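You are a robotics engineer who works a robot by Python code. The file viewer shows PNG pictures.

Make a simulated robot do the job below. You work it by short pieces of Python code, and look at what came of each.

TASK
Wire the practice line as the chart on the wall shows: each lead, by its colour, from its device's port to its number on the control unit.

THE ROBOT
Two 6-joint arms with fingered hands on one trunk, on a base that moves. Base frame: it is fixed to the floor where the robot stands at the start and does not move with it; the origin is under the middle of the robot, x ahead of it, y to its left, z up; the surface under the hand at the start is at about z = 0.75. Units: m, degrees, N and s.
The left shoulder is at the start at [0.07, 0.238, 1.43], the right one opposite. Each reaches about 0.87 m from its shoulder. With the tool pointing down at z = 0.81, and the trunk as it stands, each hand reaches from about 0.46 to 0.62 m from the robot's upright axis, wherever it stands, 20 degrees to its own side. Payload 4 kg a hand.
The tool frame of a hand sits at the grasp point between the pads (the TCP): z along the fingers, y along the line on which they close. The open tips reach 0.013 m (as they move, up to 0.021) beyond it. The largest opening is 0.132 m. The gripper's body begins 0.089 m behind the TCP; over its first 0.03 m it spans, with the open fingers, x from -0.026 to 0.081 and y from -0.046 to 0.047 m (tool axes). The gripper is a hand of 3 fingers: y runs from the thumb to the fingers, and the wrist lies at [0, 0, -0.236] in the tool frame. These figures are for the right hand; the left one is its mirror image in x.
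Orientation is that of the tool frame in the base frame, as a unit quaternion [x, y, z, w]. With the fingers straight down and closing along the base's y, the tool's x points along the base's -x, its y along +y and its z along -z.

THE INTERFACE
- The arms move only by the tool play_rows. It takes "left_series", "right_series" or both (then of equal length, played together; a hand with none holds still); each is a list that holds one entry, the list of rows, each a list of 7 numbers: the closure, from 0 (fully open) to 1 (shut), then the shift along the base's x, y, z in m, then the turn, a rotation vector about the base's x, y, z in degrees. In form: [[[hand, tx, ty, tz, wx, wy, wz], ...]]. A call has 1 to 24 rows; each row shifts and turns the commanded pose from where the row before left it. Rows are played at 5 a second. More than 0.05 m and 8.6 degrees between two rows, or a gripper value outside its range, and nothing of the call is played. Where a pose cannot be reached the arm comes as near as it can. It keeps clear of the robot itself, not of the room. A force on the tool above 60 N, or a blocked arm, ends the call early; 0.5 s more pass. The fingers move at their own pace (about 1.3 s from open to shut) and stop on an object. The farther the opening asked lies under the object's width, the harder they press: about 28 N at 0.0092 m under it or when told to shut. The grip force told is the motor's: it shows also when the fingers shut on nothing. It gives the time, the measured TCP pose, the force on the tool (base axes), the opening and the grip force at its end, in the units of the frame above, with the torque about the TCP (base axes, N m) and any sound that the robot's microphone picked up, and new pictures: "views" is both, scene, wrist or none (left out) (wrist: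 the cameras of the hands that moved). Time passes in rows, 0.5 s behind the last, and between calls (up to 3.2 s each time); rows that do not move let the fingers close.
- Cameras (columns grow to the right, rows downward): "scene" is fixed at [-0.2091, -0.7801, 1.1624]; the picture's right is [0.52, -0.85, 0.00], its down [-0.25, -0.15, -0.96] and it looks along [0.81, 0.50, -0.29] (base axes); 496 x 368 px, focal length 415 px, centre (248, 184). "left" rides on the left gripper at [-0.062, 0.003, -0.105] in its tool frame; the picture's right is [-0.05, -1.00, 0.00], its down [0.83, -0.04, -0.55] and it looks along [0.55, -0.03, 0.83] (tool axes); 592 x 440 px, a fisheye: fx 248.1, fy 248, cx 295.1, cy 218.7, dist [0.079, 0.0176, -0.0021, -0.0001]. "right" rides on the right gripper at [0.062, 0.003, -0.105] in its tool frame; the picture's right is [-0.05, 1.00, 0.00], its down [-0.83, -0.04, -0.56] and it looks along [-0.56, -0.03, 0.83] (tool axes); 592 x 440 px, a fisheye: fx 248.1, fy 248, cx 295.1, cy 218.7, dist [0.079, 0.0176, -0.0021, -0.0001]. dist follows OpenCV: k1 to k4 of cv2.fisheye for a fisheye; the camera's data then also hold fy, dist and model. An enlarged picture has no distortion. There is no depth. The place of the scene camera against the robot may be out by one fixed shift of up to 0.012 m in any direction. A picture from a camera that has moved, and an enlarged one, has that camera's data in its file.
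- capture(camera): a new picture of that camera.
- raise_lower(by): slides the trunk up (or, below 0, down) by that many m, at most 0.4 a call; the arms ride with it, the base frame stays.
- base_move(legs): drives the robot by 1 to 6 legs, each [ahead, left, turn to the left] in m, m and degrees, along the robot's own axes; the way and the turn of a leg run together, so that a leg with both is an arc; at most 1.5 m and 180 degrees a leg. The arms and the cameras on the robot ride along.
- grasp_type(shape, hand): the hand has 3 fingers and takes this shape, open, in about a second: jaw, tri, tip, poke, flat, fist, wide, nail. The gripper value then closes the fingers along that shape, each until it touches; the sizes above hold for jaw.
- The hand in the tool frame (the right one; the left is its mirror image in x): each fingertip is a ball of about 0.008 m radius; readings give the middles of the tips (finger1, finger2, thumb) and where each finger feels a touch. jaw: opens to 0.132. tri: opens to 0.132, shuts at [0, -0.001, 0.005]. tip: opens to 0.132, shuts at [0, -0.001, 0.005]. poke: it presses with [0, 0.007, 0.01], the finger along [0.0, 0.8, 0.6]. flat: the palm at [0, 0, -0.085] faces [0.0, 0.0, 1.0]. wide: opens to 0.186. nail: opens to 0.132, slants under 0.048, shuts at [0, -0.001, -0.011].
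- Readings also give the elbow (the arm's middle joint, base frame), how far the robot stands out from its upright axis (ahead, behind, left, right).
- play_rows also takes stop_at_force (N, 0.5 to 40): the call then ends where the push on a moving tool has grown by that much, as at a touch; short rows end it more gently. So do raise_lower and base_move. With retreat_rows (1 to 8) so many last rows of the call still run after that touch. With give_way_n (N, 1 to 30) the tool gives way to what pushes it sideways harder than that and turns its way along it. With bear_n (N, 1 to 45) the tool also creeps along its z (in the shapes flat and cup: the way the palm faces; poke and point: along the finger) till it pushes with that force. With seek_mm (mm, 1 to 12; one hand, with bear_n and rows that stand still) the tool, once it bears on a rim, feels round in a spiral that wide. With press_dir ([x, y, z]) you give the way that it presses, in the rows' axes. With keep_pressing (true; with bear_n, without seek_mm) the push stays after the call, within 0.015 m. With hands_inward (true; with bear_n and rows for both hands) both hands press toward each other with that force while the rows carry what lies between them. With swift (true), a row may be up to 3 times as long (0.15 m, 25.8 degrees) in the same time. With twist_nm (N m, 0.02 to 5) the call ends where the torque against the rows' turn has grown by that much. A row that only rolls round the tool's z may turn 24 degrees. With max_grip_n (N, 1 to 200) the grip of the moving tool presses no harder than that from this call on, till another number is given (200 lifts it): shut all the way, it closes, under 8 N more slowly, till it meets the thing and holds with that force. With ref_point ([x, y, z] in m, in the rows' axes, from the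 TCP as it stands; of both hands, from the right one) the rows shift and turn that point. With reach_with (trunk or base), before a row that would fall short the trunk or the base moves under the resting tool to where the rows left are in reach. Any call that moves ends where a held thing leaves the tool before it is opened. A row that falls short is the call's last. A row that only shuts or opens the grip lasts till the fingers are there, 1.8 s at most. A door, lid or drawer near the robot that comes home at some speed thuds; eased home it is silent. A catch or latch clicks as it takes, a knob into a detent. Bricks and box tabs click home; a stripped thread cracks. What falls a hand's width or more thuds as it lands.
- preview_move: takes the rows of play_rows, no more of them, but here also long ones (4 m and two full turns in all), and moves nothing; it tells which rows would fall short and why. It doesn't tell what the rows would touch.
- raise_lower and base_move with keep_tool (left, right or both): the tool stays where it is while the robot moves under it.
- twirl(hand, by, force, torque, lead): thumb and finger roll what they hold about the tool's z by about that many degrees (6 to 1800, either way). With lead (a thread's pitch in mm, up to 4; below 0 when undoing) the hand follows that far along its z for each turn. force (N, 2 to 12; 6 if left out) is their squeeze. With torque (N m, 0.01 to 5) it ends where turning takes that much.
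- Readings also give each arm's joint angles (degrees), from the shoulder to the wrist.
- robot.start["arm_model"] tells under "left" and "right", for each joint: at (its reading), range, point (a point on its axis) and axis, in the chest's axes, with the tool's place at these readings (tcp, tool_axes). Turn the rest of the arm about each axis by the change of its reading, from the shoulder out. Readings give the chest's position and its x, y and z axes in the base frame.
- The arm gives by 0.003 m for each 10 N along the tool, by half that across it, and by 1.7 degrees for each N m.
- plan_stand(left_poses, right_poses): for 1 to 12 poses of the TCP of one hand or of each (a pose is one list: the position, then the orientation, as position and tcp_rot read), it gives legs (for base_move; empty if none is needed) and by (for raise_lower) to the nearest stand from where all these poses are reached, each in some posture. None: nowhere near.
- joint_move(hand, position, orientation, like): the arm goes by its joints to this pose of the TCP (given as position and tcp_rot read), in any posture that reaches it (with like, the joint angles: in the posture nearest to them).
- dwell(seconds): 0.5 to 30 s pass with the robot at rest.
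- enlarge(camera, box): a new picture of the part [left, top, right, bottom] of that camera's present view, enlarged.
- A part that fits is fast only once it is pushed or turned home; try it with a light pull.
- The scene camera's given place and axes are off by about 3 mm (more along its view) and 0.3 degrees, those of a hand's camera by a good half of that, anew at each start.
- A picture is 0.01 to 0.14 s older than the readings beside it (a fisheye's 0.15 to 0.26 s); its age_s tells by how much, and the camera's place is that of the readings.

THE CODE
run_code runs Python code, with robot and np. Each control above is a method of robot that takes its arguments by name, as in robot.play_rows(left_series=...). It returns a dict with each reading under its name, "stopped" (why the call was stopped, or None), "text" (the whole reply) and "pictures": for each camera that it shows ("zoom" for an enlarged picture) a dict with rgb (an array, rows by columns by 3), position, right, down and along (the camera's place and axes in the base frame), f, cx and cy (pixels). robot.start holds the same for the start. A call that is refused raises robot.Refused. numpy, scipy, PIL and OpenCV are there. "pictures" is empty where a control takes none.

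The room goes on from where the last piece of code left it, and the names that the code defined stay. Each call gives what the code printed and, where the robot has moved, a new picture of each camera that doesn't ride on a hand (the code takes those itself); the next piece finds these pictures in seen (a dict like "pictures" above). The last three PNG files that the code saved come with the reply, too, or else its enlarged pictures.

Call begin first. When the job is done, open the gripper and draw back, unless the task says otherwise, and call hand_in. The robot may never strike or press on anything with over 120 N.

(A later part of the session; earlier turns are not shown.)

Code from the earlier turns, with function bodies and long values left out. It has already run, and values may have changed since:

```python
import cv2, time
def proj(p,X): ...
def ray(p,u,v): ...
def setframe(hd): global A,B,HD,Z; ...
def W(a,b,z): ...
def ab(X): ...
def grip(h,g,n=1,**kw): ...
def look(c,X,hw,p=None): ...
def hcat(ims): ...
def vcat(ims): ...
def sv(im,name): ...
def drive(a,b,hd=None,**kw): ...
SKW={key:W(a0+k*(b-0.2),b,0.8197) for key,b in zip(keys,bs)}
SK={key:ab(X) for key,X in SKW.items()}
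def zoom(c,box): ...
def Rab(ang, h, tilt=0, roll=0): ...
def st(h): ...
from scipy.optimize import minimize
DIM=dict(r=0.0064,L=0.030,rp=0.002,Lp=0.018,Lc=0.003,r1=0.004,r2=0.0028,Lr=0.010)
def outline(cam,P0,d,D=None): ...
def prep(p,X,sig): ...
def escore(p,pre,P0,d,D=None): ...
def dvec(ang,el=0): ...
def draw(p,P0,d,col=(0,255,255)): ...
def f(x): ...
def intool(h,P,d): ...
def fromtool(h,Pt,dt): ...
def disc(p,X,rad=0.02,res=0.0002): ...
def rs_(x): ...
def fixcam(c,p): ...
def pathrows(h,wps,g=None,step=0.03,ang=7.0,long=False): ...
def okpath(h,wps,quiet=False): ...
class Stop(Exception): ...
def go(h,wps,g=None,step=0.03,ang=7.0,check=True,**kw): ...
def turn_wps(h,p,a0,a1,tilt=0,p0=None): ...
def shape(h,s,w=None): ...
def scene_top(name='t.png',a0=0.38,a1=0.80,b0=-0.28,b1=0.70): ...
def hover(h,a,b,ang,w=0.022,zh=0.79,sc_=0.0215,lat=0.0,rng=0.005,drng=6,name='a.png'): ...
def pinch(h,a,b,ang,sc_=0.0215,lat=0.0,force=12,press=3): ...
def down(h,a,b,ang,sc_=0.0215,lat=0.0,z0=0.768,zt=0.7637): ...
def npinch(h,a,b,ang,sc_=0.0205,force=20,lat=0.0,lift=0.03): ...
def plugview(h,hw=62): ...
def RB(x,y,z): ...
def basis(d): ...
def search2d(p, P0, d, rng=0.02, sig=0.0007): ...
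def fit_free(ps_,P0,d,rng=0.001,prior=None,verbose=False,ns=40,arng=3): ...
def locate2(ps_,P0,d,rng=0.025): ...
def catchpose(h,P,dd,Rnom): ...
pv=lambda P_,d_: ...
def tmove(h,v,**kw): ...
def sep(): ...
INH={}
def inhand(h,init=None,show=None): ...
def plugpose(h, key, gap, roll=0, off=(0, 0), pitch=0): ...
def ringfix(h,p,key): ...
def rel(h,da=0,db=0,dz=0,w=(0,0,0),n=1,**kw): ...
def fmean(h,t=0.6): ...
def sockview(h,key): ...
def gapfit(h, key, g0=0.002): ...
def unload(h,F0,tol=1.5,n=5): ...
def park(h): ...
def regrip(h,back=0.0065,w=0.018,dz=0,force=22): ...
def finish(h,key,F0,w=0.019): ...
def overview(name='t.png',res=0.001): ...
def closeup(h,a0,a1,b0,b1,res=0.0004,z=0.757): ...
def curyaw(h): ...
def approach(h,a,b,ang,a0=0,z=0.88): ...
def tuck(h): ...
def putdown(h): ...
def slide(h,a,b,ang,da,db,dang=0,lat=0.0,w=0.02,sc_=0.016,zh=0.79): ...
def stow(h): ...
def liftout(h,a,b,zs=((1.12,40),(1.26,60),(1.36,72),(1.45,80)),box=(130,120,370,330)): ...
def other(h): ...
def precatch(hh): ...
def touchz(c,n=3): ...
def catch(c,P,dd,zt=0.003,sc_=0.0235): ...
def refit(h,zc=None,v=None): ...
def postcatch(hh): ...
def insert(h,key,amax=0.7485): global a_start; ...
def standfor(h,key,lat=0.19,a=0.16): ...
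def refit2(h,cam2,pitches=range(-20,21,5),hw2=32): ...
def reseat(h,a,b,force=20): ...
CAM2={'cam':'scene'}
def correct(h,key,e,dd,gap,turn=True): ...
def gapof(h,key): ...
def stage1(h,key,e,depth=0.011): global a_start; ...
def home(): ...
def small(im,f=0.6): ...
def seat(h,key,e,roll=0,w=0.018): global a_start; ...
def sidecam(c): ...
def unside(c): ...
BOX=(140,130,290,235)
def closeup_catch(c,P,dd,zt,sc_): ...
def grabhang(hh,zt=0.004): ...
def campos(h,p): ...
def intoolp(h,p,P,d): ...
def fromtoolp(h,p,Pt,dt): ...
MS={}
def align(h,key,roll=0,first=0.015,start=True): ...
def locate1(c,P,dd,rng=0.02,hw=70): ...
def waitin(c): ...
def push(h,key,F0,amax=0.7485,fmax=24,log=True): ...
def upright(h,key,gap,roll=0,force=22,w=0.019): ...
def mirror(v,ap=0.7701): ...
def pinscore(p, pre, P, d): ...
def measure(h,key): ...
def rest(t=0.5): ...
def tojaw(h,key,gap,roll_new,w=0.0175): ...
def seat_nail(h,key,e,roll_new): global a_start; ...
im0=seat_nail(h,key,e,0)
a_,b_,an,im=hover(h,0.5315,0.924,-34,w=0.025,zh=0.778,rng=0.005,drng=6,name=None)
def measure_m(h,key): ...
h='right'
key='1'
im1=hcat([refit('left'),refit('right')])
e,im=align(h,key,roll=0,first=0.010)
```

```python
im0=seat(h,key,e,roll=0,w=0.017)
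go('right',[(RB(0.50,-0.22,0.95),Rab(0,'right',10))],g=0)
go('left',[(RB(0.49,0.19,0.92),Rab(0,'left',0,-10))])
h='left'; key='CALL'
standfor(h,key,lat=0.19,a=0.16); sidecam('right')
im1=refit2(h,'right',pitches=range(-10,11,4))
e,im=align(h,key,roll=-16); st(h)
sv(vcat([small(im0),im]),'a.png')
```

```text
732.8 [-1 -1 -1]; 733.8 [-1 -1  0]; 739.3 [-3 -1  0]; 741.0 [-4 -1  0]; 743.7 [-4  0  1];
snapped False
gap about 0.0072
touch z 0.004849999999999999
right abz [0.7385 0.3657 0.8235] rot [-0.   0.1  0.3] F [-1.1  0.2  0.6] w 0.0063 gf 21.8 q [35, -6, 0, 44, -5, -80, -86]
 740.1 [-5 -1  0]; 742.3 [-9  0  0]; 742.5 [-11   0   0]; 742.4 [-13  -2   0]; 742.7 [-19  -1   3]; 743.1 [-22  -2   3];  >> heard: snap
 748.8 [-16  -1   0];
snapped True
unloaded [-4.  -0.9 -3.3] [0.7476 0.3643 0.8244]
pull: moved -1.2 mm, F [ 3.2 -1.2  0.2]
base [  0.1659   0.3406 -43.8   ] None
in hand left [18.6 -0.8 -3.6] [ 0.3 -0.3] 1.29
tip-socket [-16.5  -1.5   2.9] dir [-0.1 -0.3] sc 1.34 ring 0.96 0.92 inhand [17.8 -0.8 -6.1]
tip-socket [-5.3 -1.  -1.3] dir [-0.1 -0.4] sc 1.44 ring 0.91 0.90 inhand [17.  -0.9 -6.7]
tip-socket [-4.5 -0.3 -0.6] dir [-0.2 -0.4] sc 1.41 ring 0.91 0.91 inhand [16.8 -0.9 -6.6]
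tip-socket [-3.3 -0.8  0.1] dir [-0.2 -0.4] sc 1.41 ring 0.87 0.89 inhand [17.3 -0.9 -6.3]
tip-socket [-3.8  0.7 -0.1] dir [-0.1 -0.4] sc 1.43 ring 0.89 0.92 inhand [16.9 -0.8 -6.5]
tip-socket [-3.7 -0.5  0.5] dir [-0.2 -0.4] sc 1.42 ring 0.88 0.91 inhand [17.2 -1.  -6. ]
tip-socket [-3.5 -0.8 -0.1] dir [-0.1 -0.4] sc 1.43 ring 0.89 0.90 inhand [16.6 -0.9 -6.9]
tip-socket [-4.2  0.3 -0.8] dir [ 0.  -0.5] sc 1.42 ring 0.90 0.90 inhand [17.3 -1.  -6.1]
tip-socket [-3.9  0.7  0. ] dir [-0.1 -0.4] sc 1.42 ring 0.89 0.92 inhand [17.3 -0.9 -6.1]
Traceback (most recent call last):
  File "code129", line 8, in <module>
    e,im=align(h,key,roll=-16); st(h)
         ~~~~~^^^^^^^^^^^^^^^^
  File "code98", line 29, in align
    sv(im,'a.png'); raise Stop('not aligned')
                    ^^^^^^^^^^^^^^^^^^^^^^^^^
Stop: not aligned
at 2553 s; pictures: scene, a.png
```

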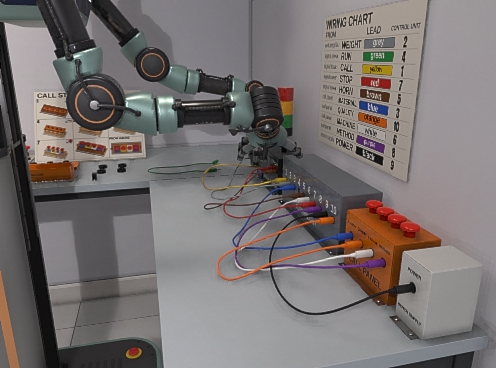

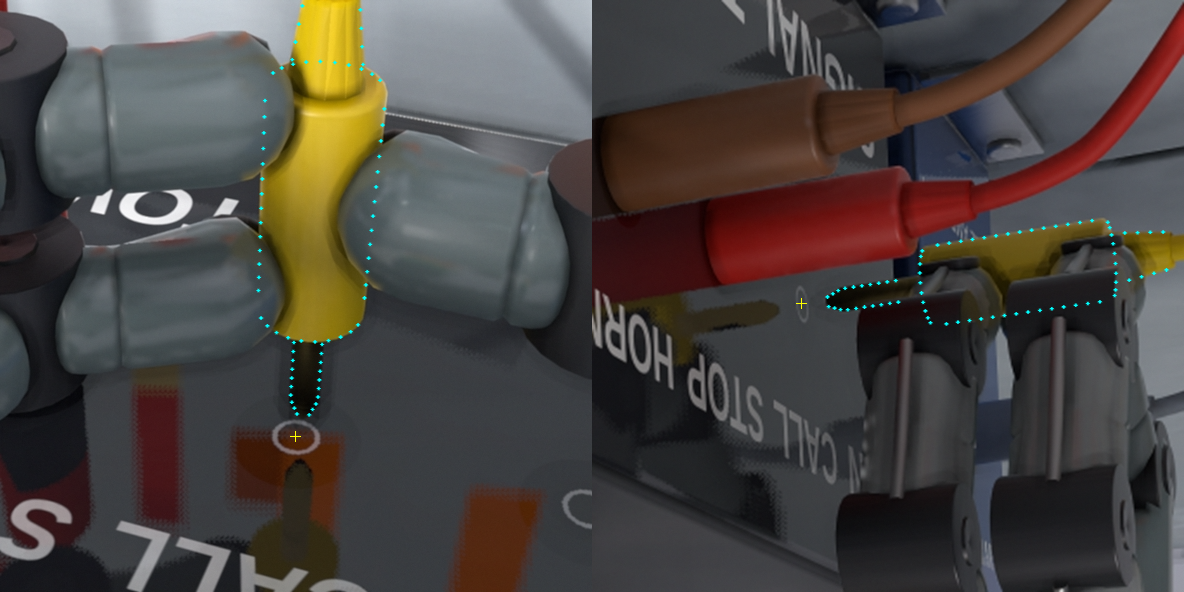

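```python
import inspect
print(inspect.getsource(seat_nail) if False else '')
e,dd,im=measure(h,key)
print(e,dd)
sv(im,'m.png') if False else None
print(type(im))
```

```text
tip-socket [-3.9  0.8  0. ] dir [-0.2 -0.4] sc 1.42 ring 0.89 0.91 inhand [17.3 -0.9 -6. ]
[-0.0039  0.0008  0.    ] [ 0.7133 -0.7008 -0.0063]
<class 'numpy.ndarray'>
at 2554 s; pictures: scene, 3499_zoom.png, 3501_zoom.png
```

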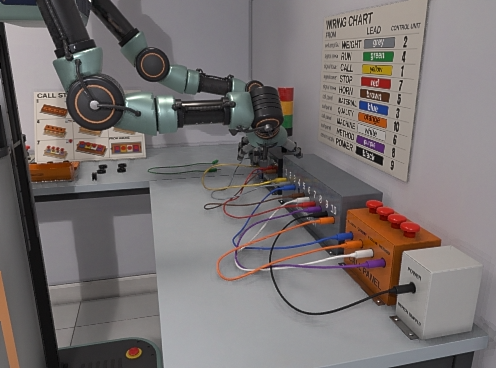

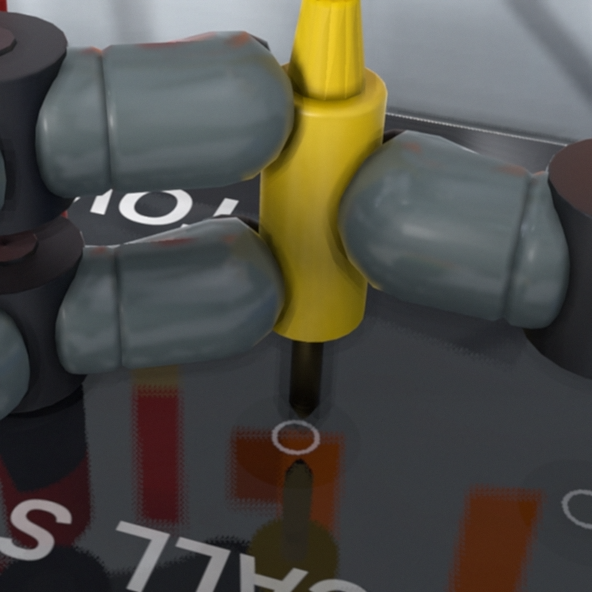

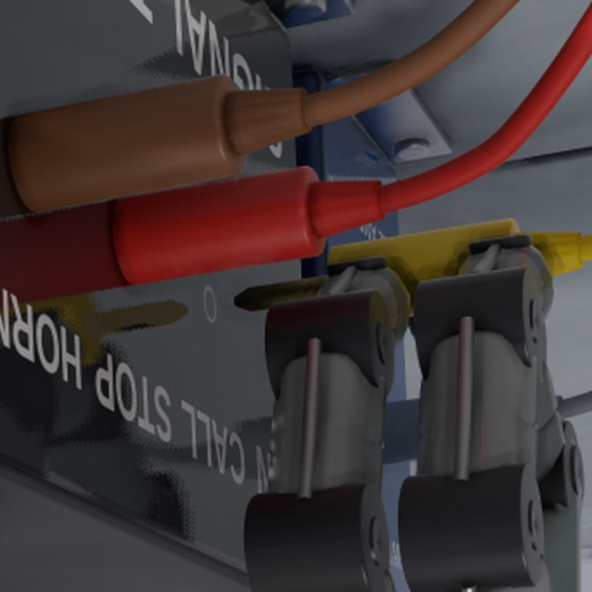

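```python
rel(h,db=-0.0006)
e,dd,im=measure(h,key)
```

```text
tip-socket [-3.7  0.1  0.8] dir [-0.1 -0.5] sc 1.42 ring 0.87 0.91 inhand [16.1 -0.9 -7.3]
at 2555 s; pictures: scene, 3506_zoom.png, 3508_zoom.png
```

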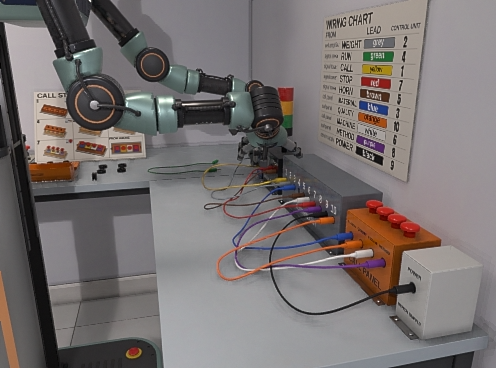

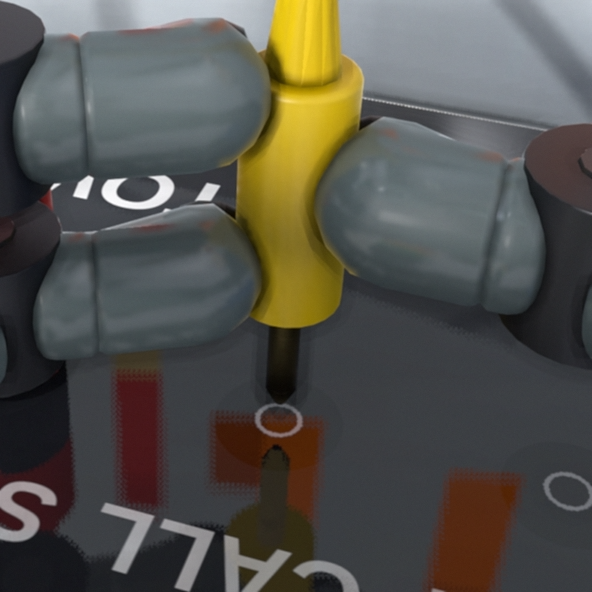

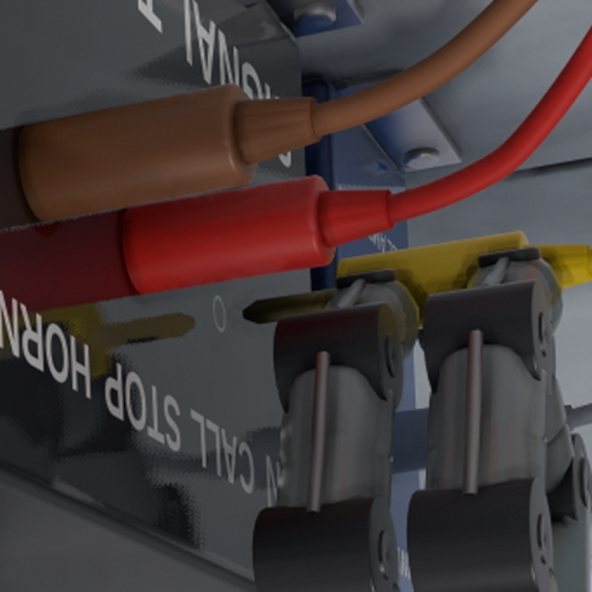

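```python
im=seat_nail(h,key,e,-12)
z=look('right',SKW[key]-0.015*A,28)
sv(hcat([im,z['rgb']]) if im.shape[0]==z['rgb'].shape[0] else im,'a.png')
```

```text
732.7 [ 0 -1  1]; 737.7 [1 0 0]; 739.8 [-2 -1  0]; 740.4 [-3 -2  2]; 744.9 [-2 -1  0];
snapped False
gap about 0.0074
touch z 0.00315
left abz [0.7383 0.5316 0.823 ] rot [-12.    0.1   0.2] F [-1.7 -1.5  0. ] w 0.0071 gf 14.2 q [33, 0, 0, 48, 12, -81, -92]
 739.1 [-3  0 -1]; 740.1 [-7 -1  0]; 740.6 [-10  -1   1]; 742.0 [-11  -1   2];  >> heard: snap
 746.9 [-10   1   2];
snapped True
unloaded [-2.  -1.1  1. ] [0.7464 0.5328 0.821 ]
pull: moved -0.7 mm, F [ 3.3  0.3 -0.9]
at 2599 s; pictures: scene, a.png
```

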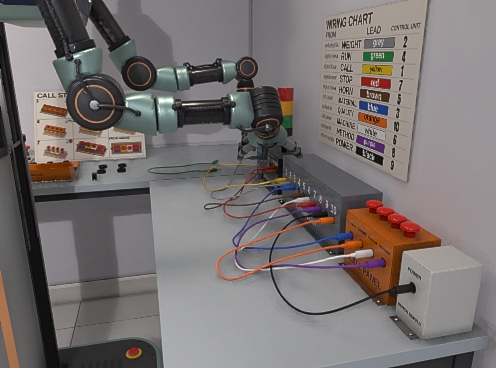

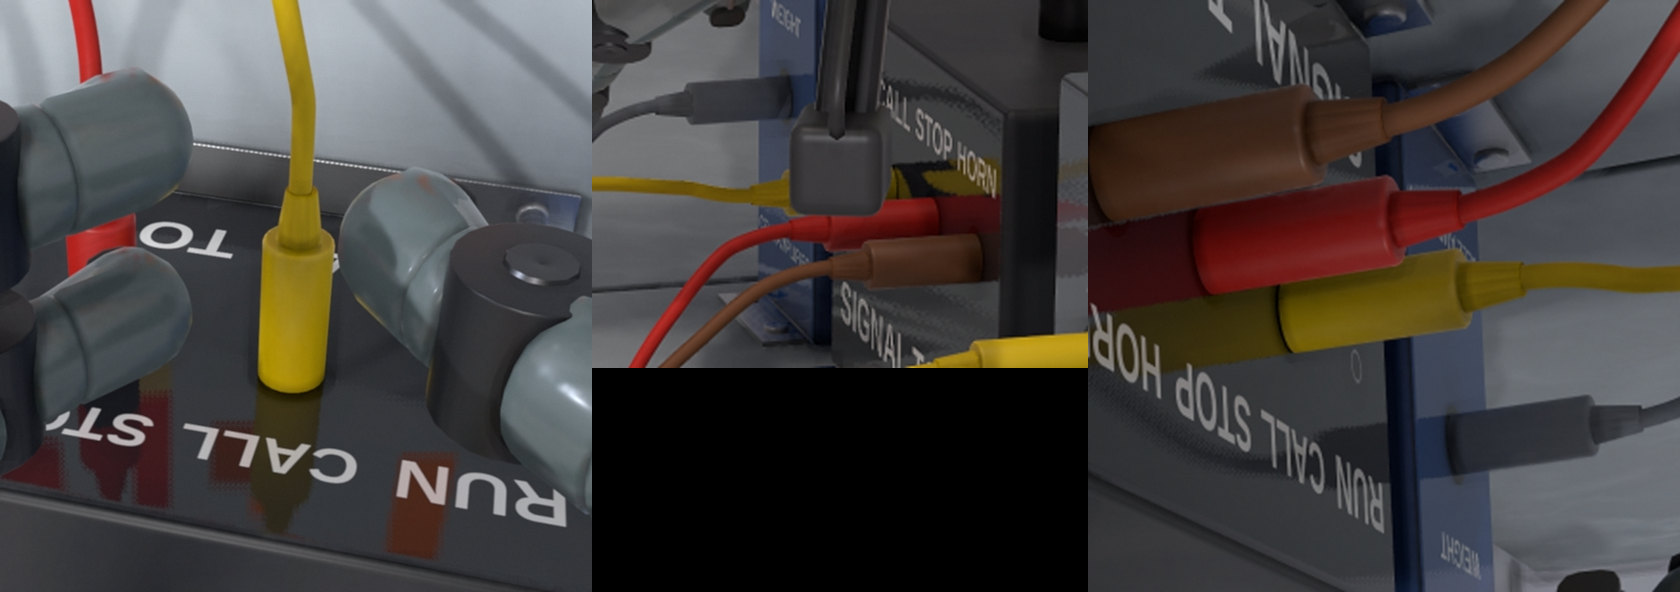

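```python
unside('right'); home()
drive(0.12,0.48)
h='left'
shape(h,'nail',0.025)
go(h,[(W(0.60,0.748,0.88),Rab(0,h))]); rest()
st(h)
sv(closeup(h,0.45,0.75,0.66,0.95,0.0005),'a.png')
```

```text
base [  0.1159   0.4771 -44.8   ] None
left abz [0.5986 0.7478 0.8778] rot [ 0.1 -0.1  0.2] F [ 0.1 -0.2 -0.1] w 0.0255 gf 0.1 q [12, 6, 0, 90, 6, -101, -90]
at 2612 s; pictures: scene, a.png
```

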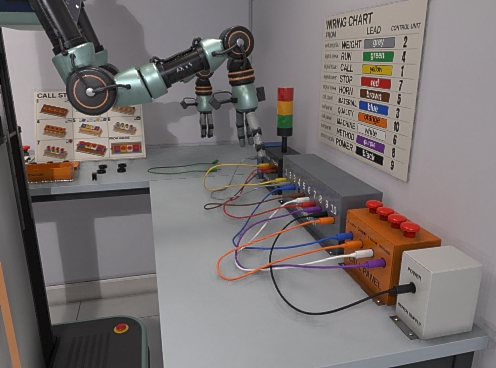

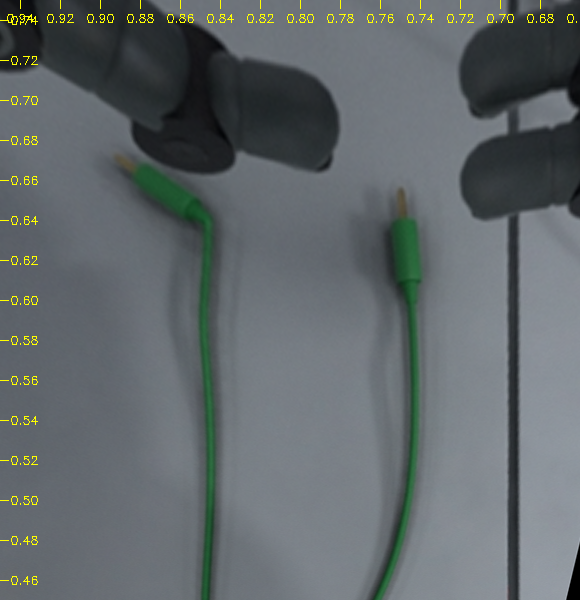

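```python
a_,b_,an,im=hover(h,0.641,0.748,4,w=0.025,zh=0.778,name='a.png')
```

```text
fit 0.6363 0.7494 5.7 1.66
at 2615 s; pictures: scene, a.png
```

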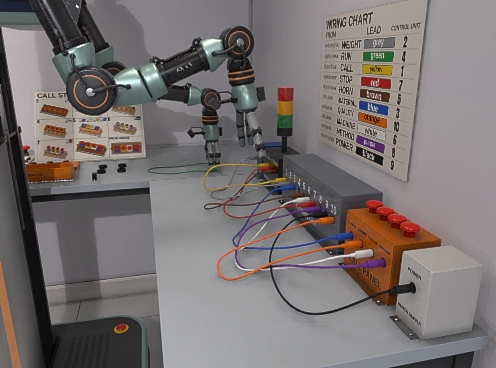

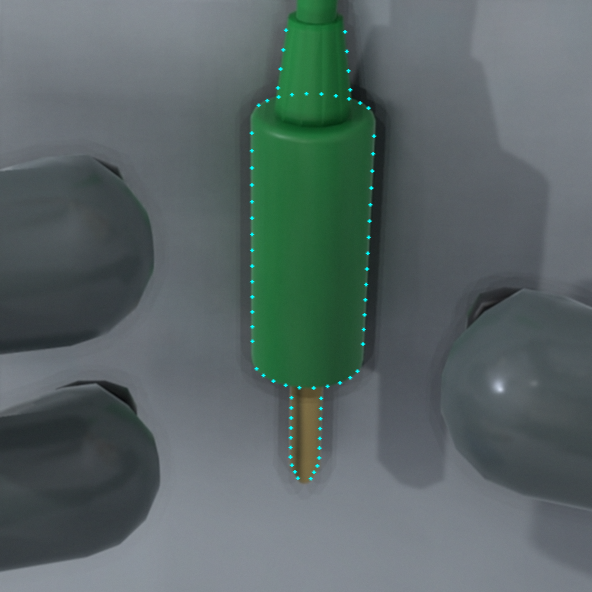

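```python
npinch(h,a_,b_,an,sc_=0.0175,force=18)
sv(plugview(h)['rgb'],'a.png')
```

```text
left abz [0.6192 0.747  0.7467] rot [-0.6 -0.1  5.5] F [-1.3  0.6  1. ] w 0.0253 gf 0.2 q [19, 4, 0, 56, 4, -74, -86]
xy err mm [ 0.3 -0.2]
left abz [0.6189 0.7457 0.7455] rot [-0.5 -0.2  5.5] F [0.7 0.1 2.7] w 0.0096 gf 4.8 q [19, 4, 0, 56, 4, -74, -86]
left abz [0.6199 0.7454 0.7772] rot [-0.6 -0.1  5.5] F [ 0.1  0.2 -0.3] w 0.0067 gf 17.8 q [17, 4, 0, 64, 4, -80, -86]
[[-0.0118, 0.0111, -0.0111], [0.0125, 0.0101, -0.0113], [0.0009, -0.0128, -0.013]] [[-0.0109, 0.0057, -0.0116], [0.0111, 0.0041, -0.0107], [0.001, -0.007, -0.0114]]
at 2625 s; pictures: scene, a.png
```

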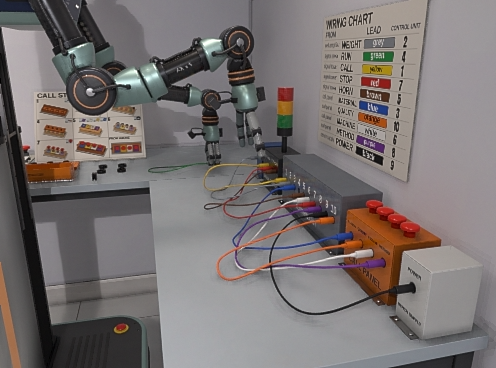

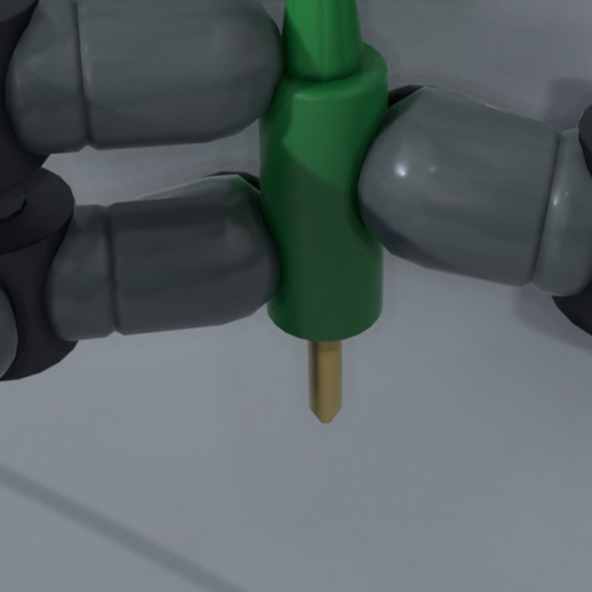

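```python
go(h,[(W(0.60,0.755,0.85),Rab(2,h,8)),(W(0.58,0.76,0.93),Rab(0,h,20))],step=0.01,ang=4,stop_at_force=4); rest()
drive(0.02,0.50,keep_tool='left',stop_at_force=5)
sv(liftout(h,0.58,0.76,zs=((1.12,42),(1.46,80)),box=BOX),'a.png')
```

```text
base [  0.0187   0.5068 -44.4   ] None
left abz [0.5795 0.7607 1.4591] rot [ -0.2 -79.7   0.2] F [-0.1 -0.2 -0.9] w 0.0061 gf 17.6 q [45, 12, 0, 139, 10, -103, -80]
at 2660 s; pictures: scene, a.png
```

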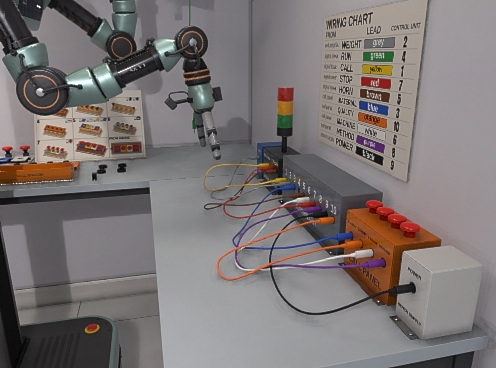

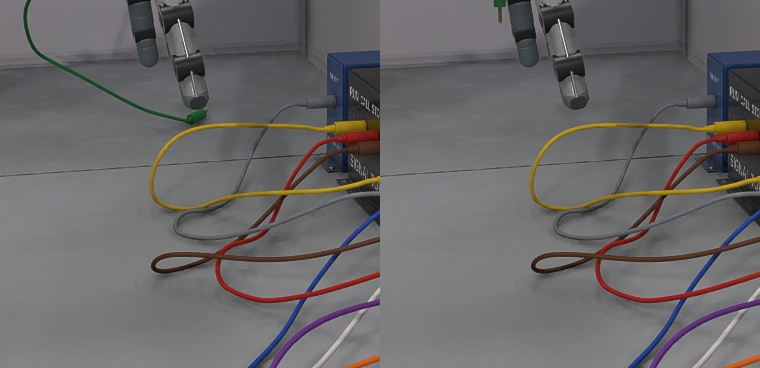

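```python
drive(0.02,0.42)
grabhang('left',zt=0.0035)
st('left'); st('right')
sv(hcat([plugview('left')['rgb'],plugview('right')['rgb']]),'a.png')
```

```text
base [  0.0229   0.4172 -44.3   ] None
hanging: tool mm [-21.4 -11.4  95.6] dir [0.1 0.4] sc 1.68
[-0.0082  0.0235 -0.55  ]
hanging: tool mm [-18.3  -0.4  25. ] dir [-0.1  0.1] sc 1.72
hanging: tool mm [-17.9  -1.3   4.9] dir [0.1 0. ] sc 1.76
hanging: tool mm [-17.8  -1.3   4.4] dir [ 0.1 -0. ] sc 1.76
touch z 0.005044444444444445 seen z 0.0044
right abz [0.5128 0.4379 0.9675] rot [ 80.4  61.3 -80.3] F [-0.1 -0.1  0.1] w 0.0092 gf 18.1 q [5, -4, 0, 71, 90, -74, -15]
touch z 0.004433333333333333
sep 0.397
left abz [0.5235 0.6071 0.9121] rot [-5.2 -0.  -0.1] F [-0.5 -0.2 -0.8] w 0.0068 gf 12.6 q [16, -4, 0, 90, 1, -106, -89]
right abz [0.522  0.2102 0.9108] rot [0.1 0.  0. ] F [-0.5  0.8  0.8] w 0.0084 gf 17.8 q [16, -5, 0, 90, -4, -106, -90]
at 2704 s; pictures: scene, a.png
```

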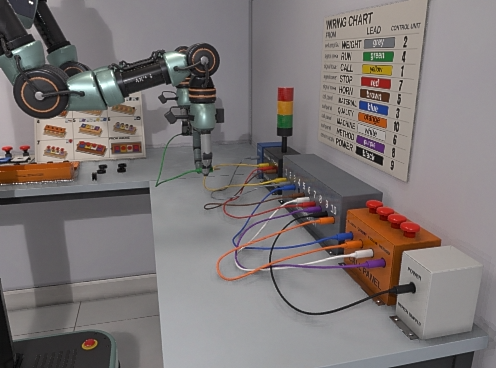

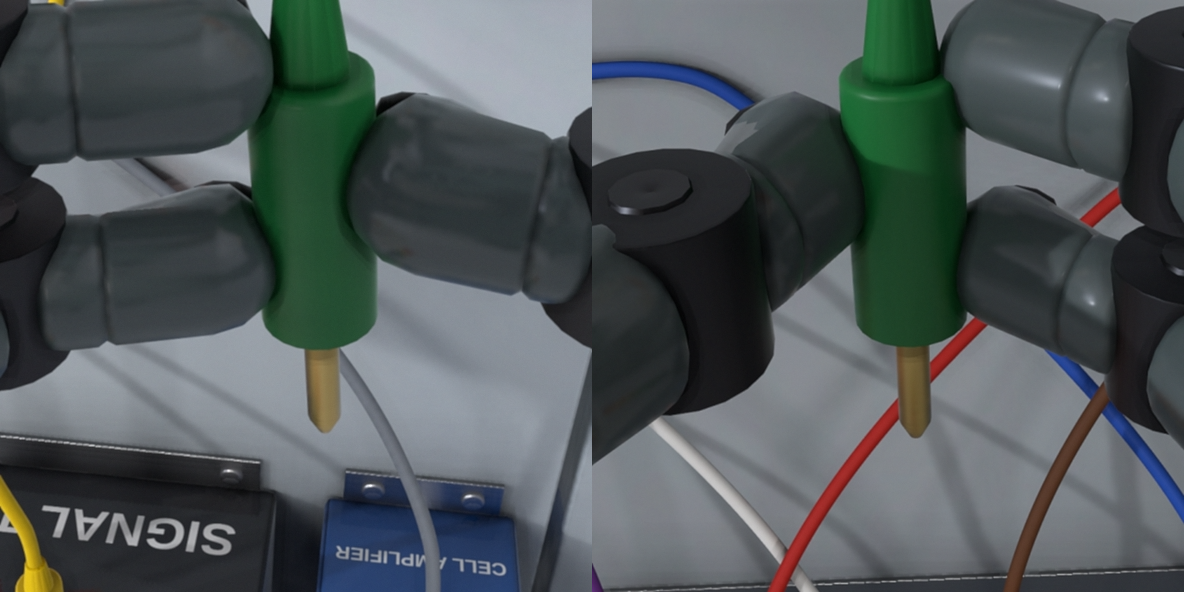

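```python
h='right'; key='4'
standfor(h,key)
i1=refit('left'); i2=refit('right')
CAM2['cam']='mirror'
try:
    e,im=align(h,key,roll=4,first=0.010)
except Stop as ex:
    print(ex); e,dd,im=measure(h,key)
sv(im,'a.png')
```

```text
base [  0.1549   0.4527 -44.4   ] None
in hand left [ 18.1  -1.7 -10.1] [-5.7 -2.1] 1.57 zc -0.0098
in hand right [-16.6  -0.8   4.6] [-1.  -0.3] 1.41 zc 0.004
tip-socket [-8.3 -1.5 -3.2] dir [-0.2  0.9] sc 1.35 ring 0.94 mirror 0.99 shift 0.0 inhand [-18.3  -0.3   3.5]
tip-socket [-8.   0.3  1.9] dir [0.1 0.2] sc 1.35 ring 0.95 mirror 0.71 shift 0.0 inhand [-18.2  -0.3   3.6]
tip-socket [-3.4 -0.3 -0.2] dir [0.1 0.2] sc 1.36 ring 0.93 mirror 1.41 shift -1.1 inhand [-17.5  -0.3   2.7]
at 2716 s; pictures: scene, a.png
```

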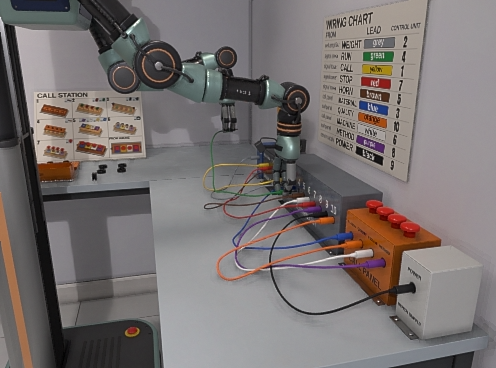

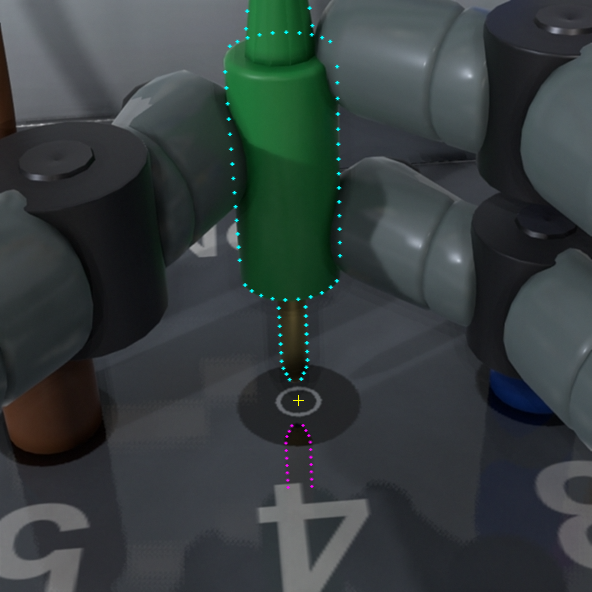

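```python
im=seat(h,key,e,roll=4,w=0.0165); sv(im,'a.png')
```

```text
733.4 [0 1 0]; 736.5 [0 1 0]; 739.4 [-1  0 -1]; 741.4 [-4  0  0]; 746.4 [-2  0  1];
snapped False
gap about 0.0052
touch z 0.0052833333333333335
right abz [0.7422 0.2636 0.8232] rot [ 4.  -0.2  0.1] F [-2.   1.9  0.1] w 0.0075 gf 22.0 q [35, -3, 0, 45, 1, -80, -89]
 742.5 [-5  3  1]; 742.8 [-9  3  2]; 743.5 [-11   2   2]; 745.2 [-14   1   2]; 745.5 [-16   0   4];  >> heard: snap
 750.0 [-13   2   2];
snapped True
unloaded [-3.7  0.3 -0.1] [0.7494 0.2633 0.8258]
pull: moved -0.5 mm, F [ 3.3 -1.  -2.6]
at 2751 s; pictures: scene, a.png
```

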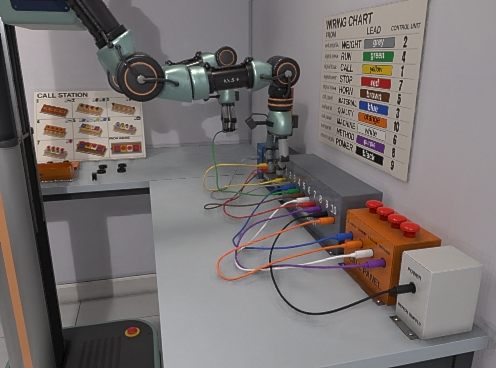

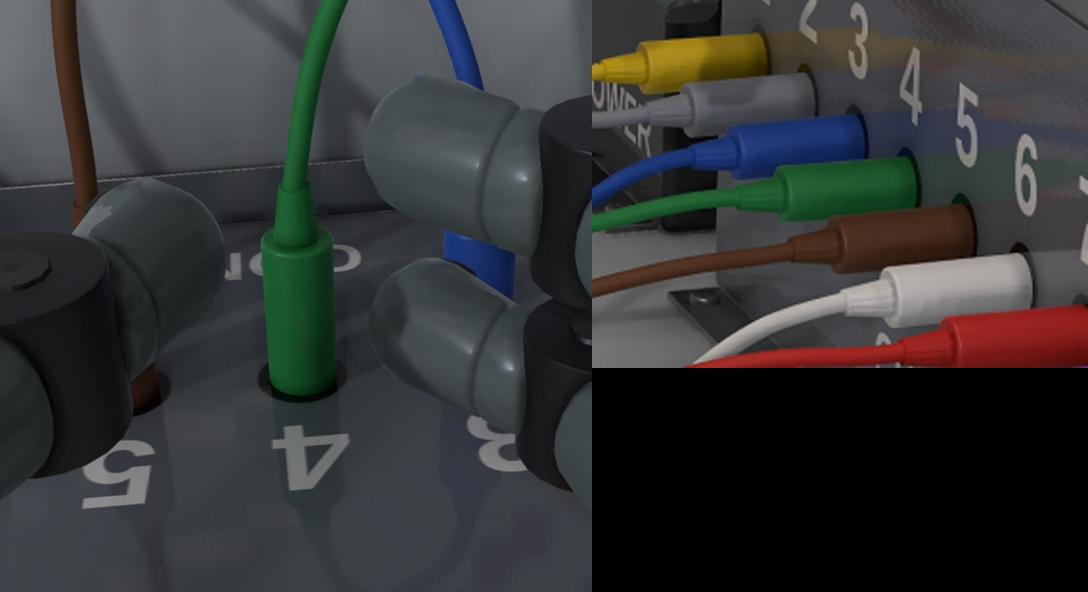

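```python
rel('right',-0.01,0,0.04,n=3)
go('right',[(RB(0.50,-0.22,0.95),Rab(0,'right',10))],g=0)
h='left'; key='RUN'
standfor(h,key,lat=0.19)
sidecam('right')
im=refit2(h,'right',pitches=range(-10,11,4)); sv(im,'a.png')
```

```text
base [  0.1608   0.3741 -44.4   ] None
in hand left [20.7 -4.6 -8.7] [-6.6 -4.4] 1.17
at 2761 s; pictures: scene, a.png
```

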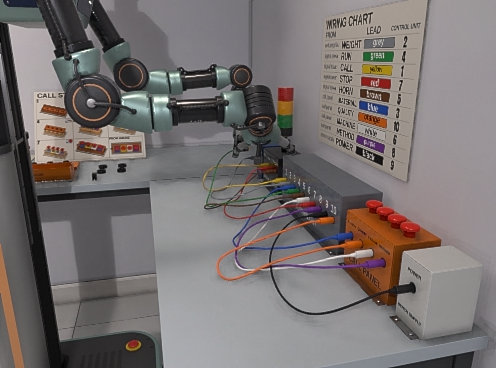

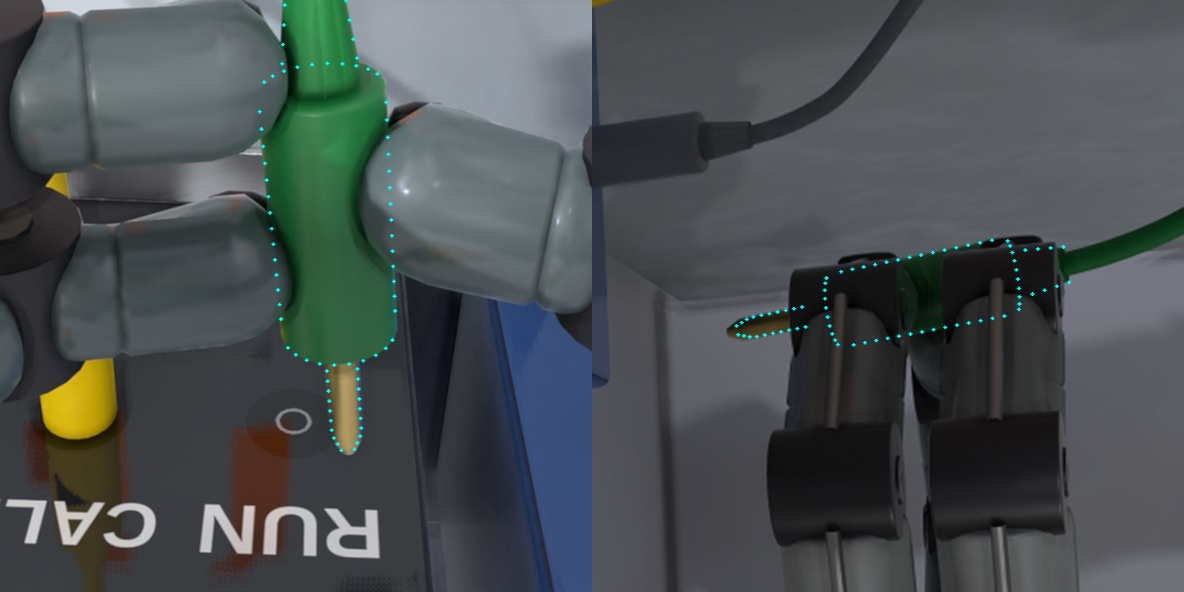

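```python
st(h)
try:
    e,im=align(h,key,roll=-16)
except Stop as ex:
    print(ex); e,dd,im=measure(h,key)
sv(im,'a.png'); st(h)
```

```text
left abz [0.6841 0.5715 0.8596] rot [-0.   0.1 -0.1] F [-1.3  0.2 -0.5] w 0.0065 gf 12.4 q [20, -6, 0, 75, -5, -95, -89]
tip-socket [-12.9   0.9  -0.9] dir [ 0.1 -0.2] sc 1.26 ring 0.95 0.80 inhand [20.  -3.  -9.5]
tip-socket [-6.6  0.5  0.2] dir [ 0.  -0.3] sc 1.23 ring 0.96 0.80 inhand [20.5 -2.9 -9.5]
tip-socket [-3.1 -0.3 -0.2] dir [ 0.1 -0.3] sc 1.25 ring 0.85 0.77 inhand [ 19.7  -3.4 -10. ]
left abz [0.727  0.5687 0.8131] rot [-15.8   3.4  -7.3] F [ 0.6 -0.1 -0.2] w 0.0064 gf 12.9 q [36, 2, 0, 39, 17, -81, -102]
at 2765 s; pictures: scene, a.png
```

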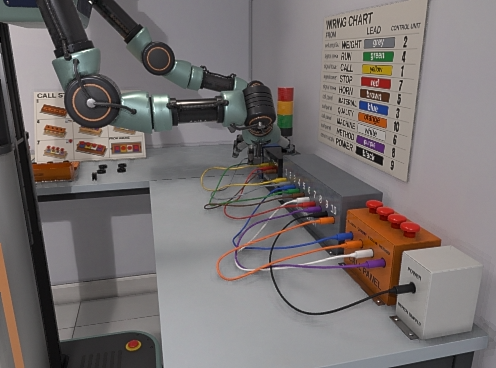

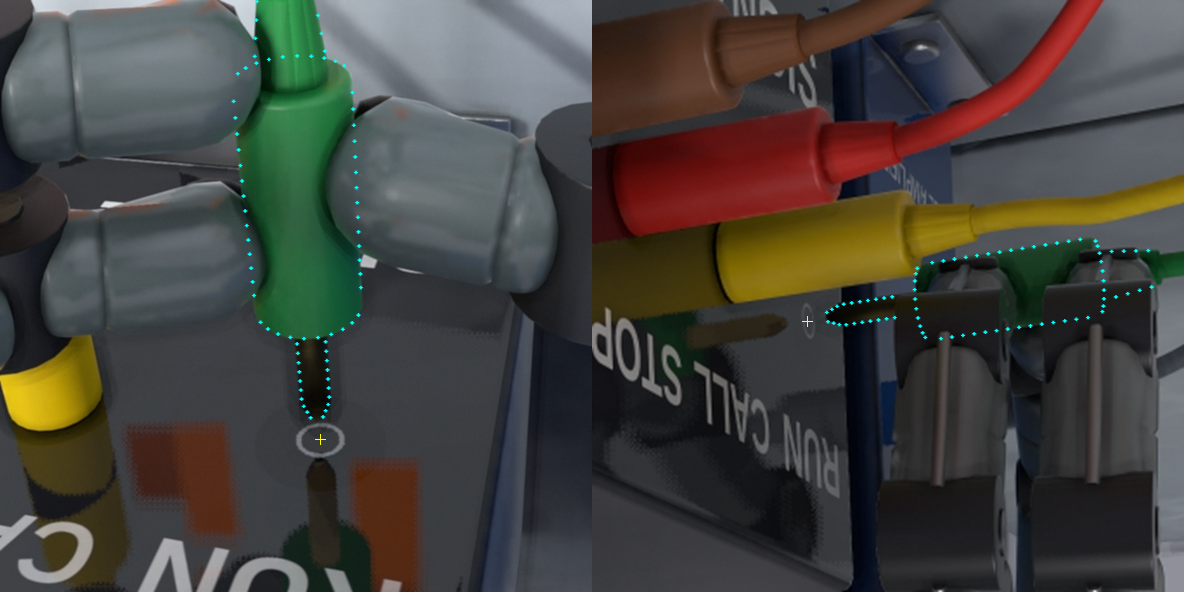

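```python
im=seat_nail(h,key,e,-4)
z=look('right',SKW['CALL']-0.015*A,28)
sv(hcat([im,z['rgb']]),'a.png')
```

```text
729.6 [ 0 -1 -1]; 732.2 [ 1 -1  0]; 735.6 [-2 -1 -1]; 736.6 [-3 -1 -1]; 741.8 [-3  0 -1];
snapped False
gap about 0.0066
touch z 0.0042833333333333334
left abz [0.7399 0.5712 0.8229] rot [-4.2  0.3 -0.1] F [-0.9  0.1 -0.6] w 0.0086 gf 19.9 q [33, -3, 0, 48, 2, -81, -89]
 740.1 [-5  0  1]; 740.8 [-11   0   1]; 741.1 [-14   1   2]; 741.5 [-17   0   1]; 742.9 [-17   1   2]; 742.8 [-20   1   2]; 743.2 [-23   1   2]; 743.3 [-26   0   3];  >> heard: snap
 748.8 [-20  -1  -1];
snapped True
unloaded [-10.1   0.2  -1.3] [0.7495 0.5734 0.8226]
pull: moved -1.8 mm, F [ 5.   0.2 -3.3]
at 2815 s; pictures: scene, a.png
```

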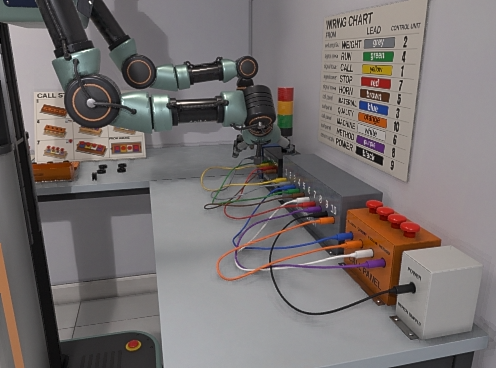

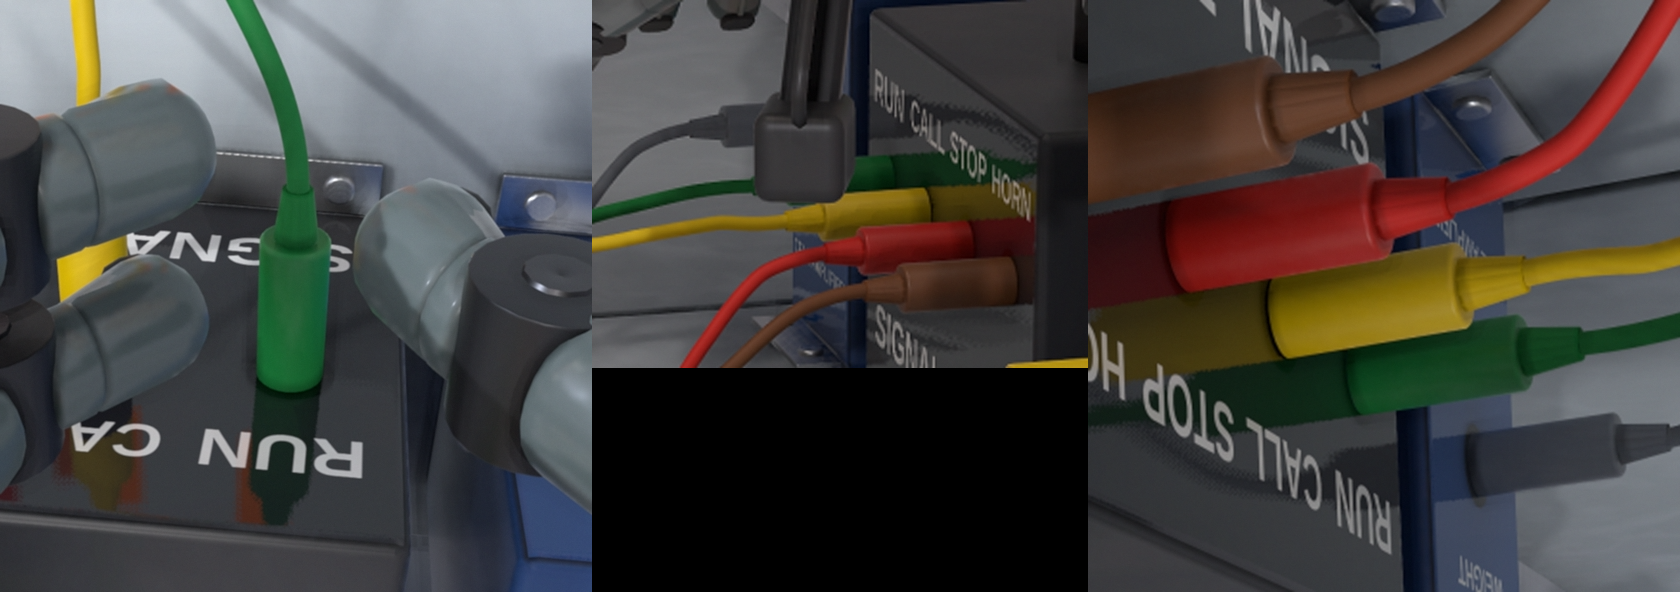

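```python
rel('left',-0.03,0.0,0.04,n=3); rest()
ims=[]
for k in ('RUN','CALL','STOP','HORN'):
    z=look('right',SKW[k]-0.004*A,10); ims.append(z['rgb'])
sv(small(hcat(ims),0.7) if True else None,'a.png')
print(DIM)
```

```text
{'r': 0.00635, 'L': 0.0295, 'rp': 0.00175, 'Lp': 0.0183, 'Lc': 0.003, 'r1': 0.004, 'r2': 0.0028, 'Lr': 0.01}
at 2817 s; pictures: scene, a.png
```

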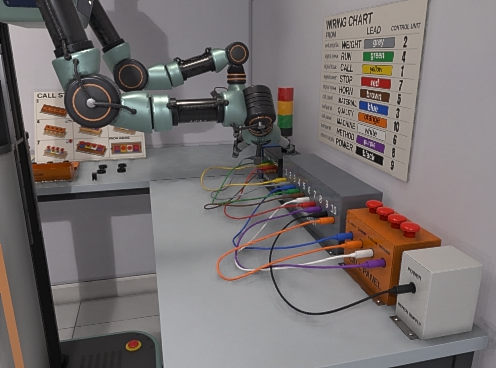

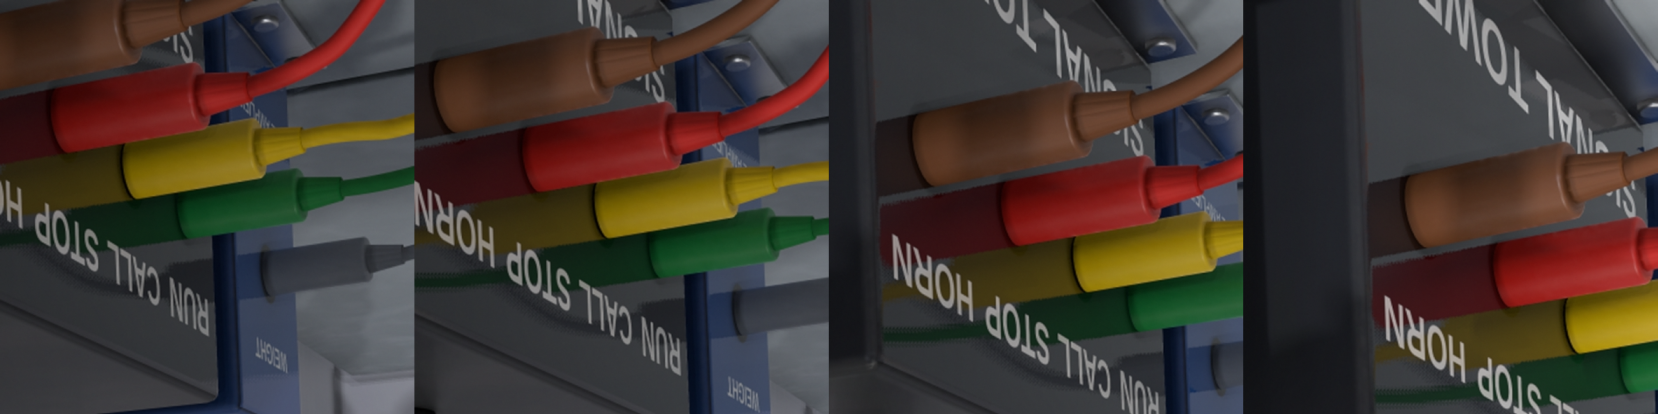

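```python
def depthfit(c,keys,hw=30,p=None):
    out={}; ims=[]
    for k in keys:
        z=look(c,SKW[k]-0.02*A,hw)
        pre=[prep(z,SKW[k],0.0007),prep(z,SKW[k],0.00025)]
        view=SKW[k]-z['position']; n=np.cross(view,A); n/=np.linalg.norm(n)
        best=max(((escore(z,pre[0],SKW[k]+t*A+s*n,A),t,s) for t in np.arange(-0.008,0.0081,0.0005) for s in np.arange(-0.006,0.0061,0.0005)))
        x=np.array(best[1:])*1000
        r=minimize(lambda x:-escore(z,pre[1],SKW[k]+(x[0]*A+x[1]*n)/1000,A),x,method='Nelder-Mead',options=dict(initial_simplex=x+np.array([[0,0],[.4,0],[0,.4]]),xatol=.02,fatol=1e-4))
        out[k]=r.x; print(k,r.x.round(2),round(-r.fun,2))
        ims.append(draw(z,SKW[k]+(r.x[0]*A+r.x[1]*n)/1000,A))
    return out,ims
o,ims=depthfit('right',['RUN','CALL','STOP','HORN'])
sv(small(hcat(ims),0.7),'a.png')
print(SK)
```

```text
RUN [ 1.19 -0.09] 0.92
CALL [0.64 0.31] 1.46
STOP [1.2  0.12] 1.35
HORN [1.39 0.36] 1.08
{'POWER': array([ 0.7697, -0.2198,  0.8197]), 'METHOD': array([ 0.7697, -0.1384,  0.8197]), 'MACHINE': array([ 0.7697, -0.1007,  0.8197]), 'QUALITY': array([ 0.7697, -0.0629,  0.8197]), 'MATERIAL': array([ 0.7697, -0.0251,  0.8197]), '1': array([0.7697, 0.3632, 0.8197]), '2': array([0.7697, 0.3291, 0.8197]), '3': array([0.7697, 0.2952, 0.8197]), '4': array([0.7697, 0.2612, 0.8197]), '5': array([0.7697, 0.2273, 0.8197]), '6': array([0.7697, 0.1933, 0.8197]), '7': array([0.7697, 0.1593, 0.8197]), '8': array([0.7697, 0.1254, 0.8197]), '9': array([0.7697, 0.0914, 0.8197]), '10': array([0.7697, 0.0576, 0.8197]), 'HORN': array([0.7697, 0.4582, 0.8197]), 'STOP': array([0.7697, 0.4962, 0.8197]), 'CALL': array([0.7697, 0.5341, 0.8197]), 'RUN': array([0.7697, 0.5722, 0.8197]), 'WEIGHT': array([0.7697, 0.6454, 0.8197])}
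at 2817 s; pictures: a.png
```

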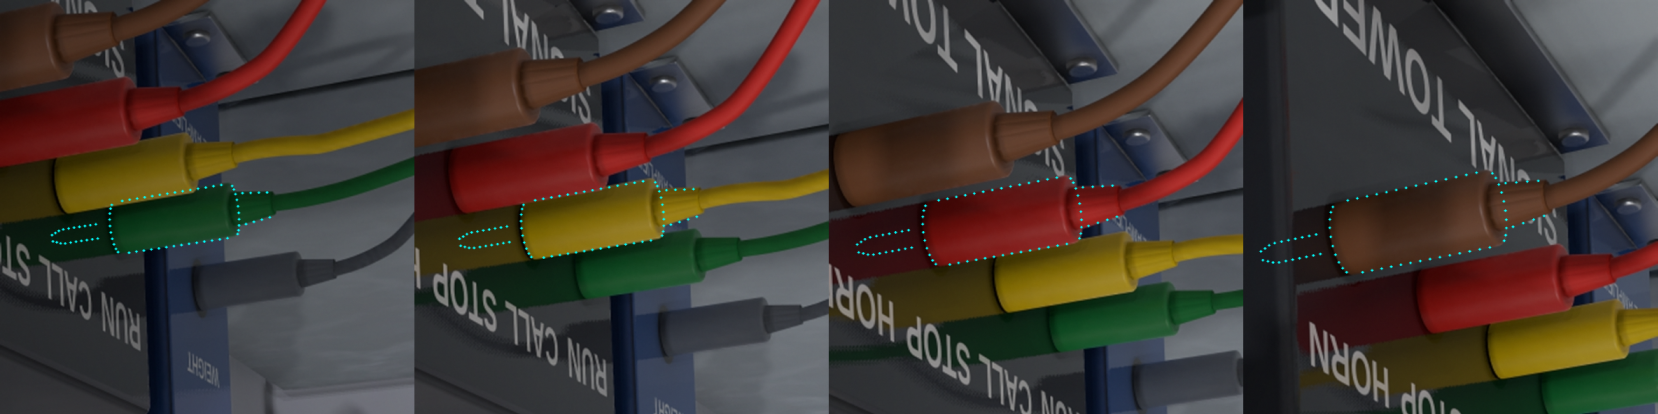

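```python
unside('right'); home()
grip('left',0,2)
keys=list(SK)
o,ims=depthfit('scene',keys,hw=18)
ims=[small(i,0.6) for i in ims]
sv(vcat([hcat(ims[i:i+5]) for i in range(0,20,5)]),'a.png')
```

```text
POWER [1.74 0.15] 1.01
METHOD [1.39 0.03] 1.38
MACHINE [-0.12  0.2 ] 1.38
QUALITY [0.   0.02] 1.38
MATERIAL [1.18 0.18] 1.32
1 [-0.11  0.09] 1.1
2 [-0.   0.5] 0.9
3 [0.04 0.56] 0.95
4 [ 0.96 -0.2 ] 1.05
5 [1.01 0.11] 1.03
6 [-0.08  0.49] 1.04
7 [0.9  0.08] 1.42
8 [-0.06  0.14] 1.17
9 [ 1.15 -0.16] 1.05
10 [0.07 0.01] 1.47
HORN [0.05 0.  ] 0.93
STOP [-0.11 -0.07] 0.95
CALL [-0.71  0.05] 1.11
RUN [-0.09 -0.02] 0.89
WEIGHT [7.31 5.6 ] 0.51
at 2824 s; pictures: scene, a.png
```

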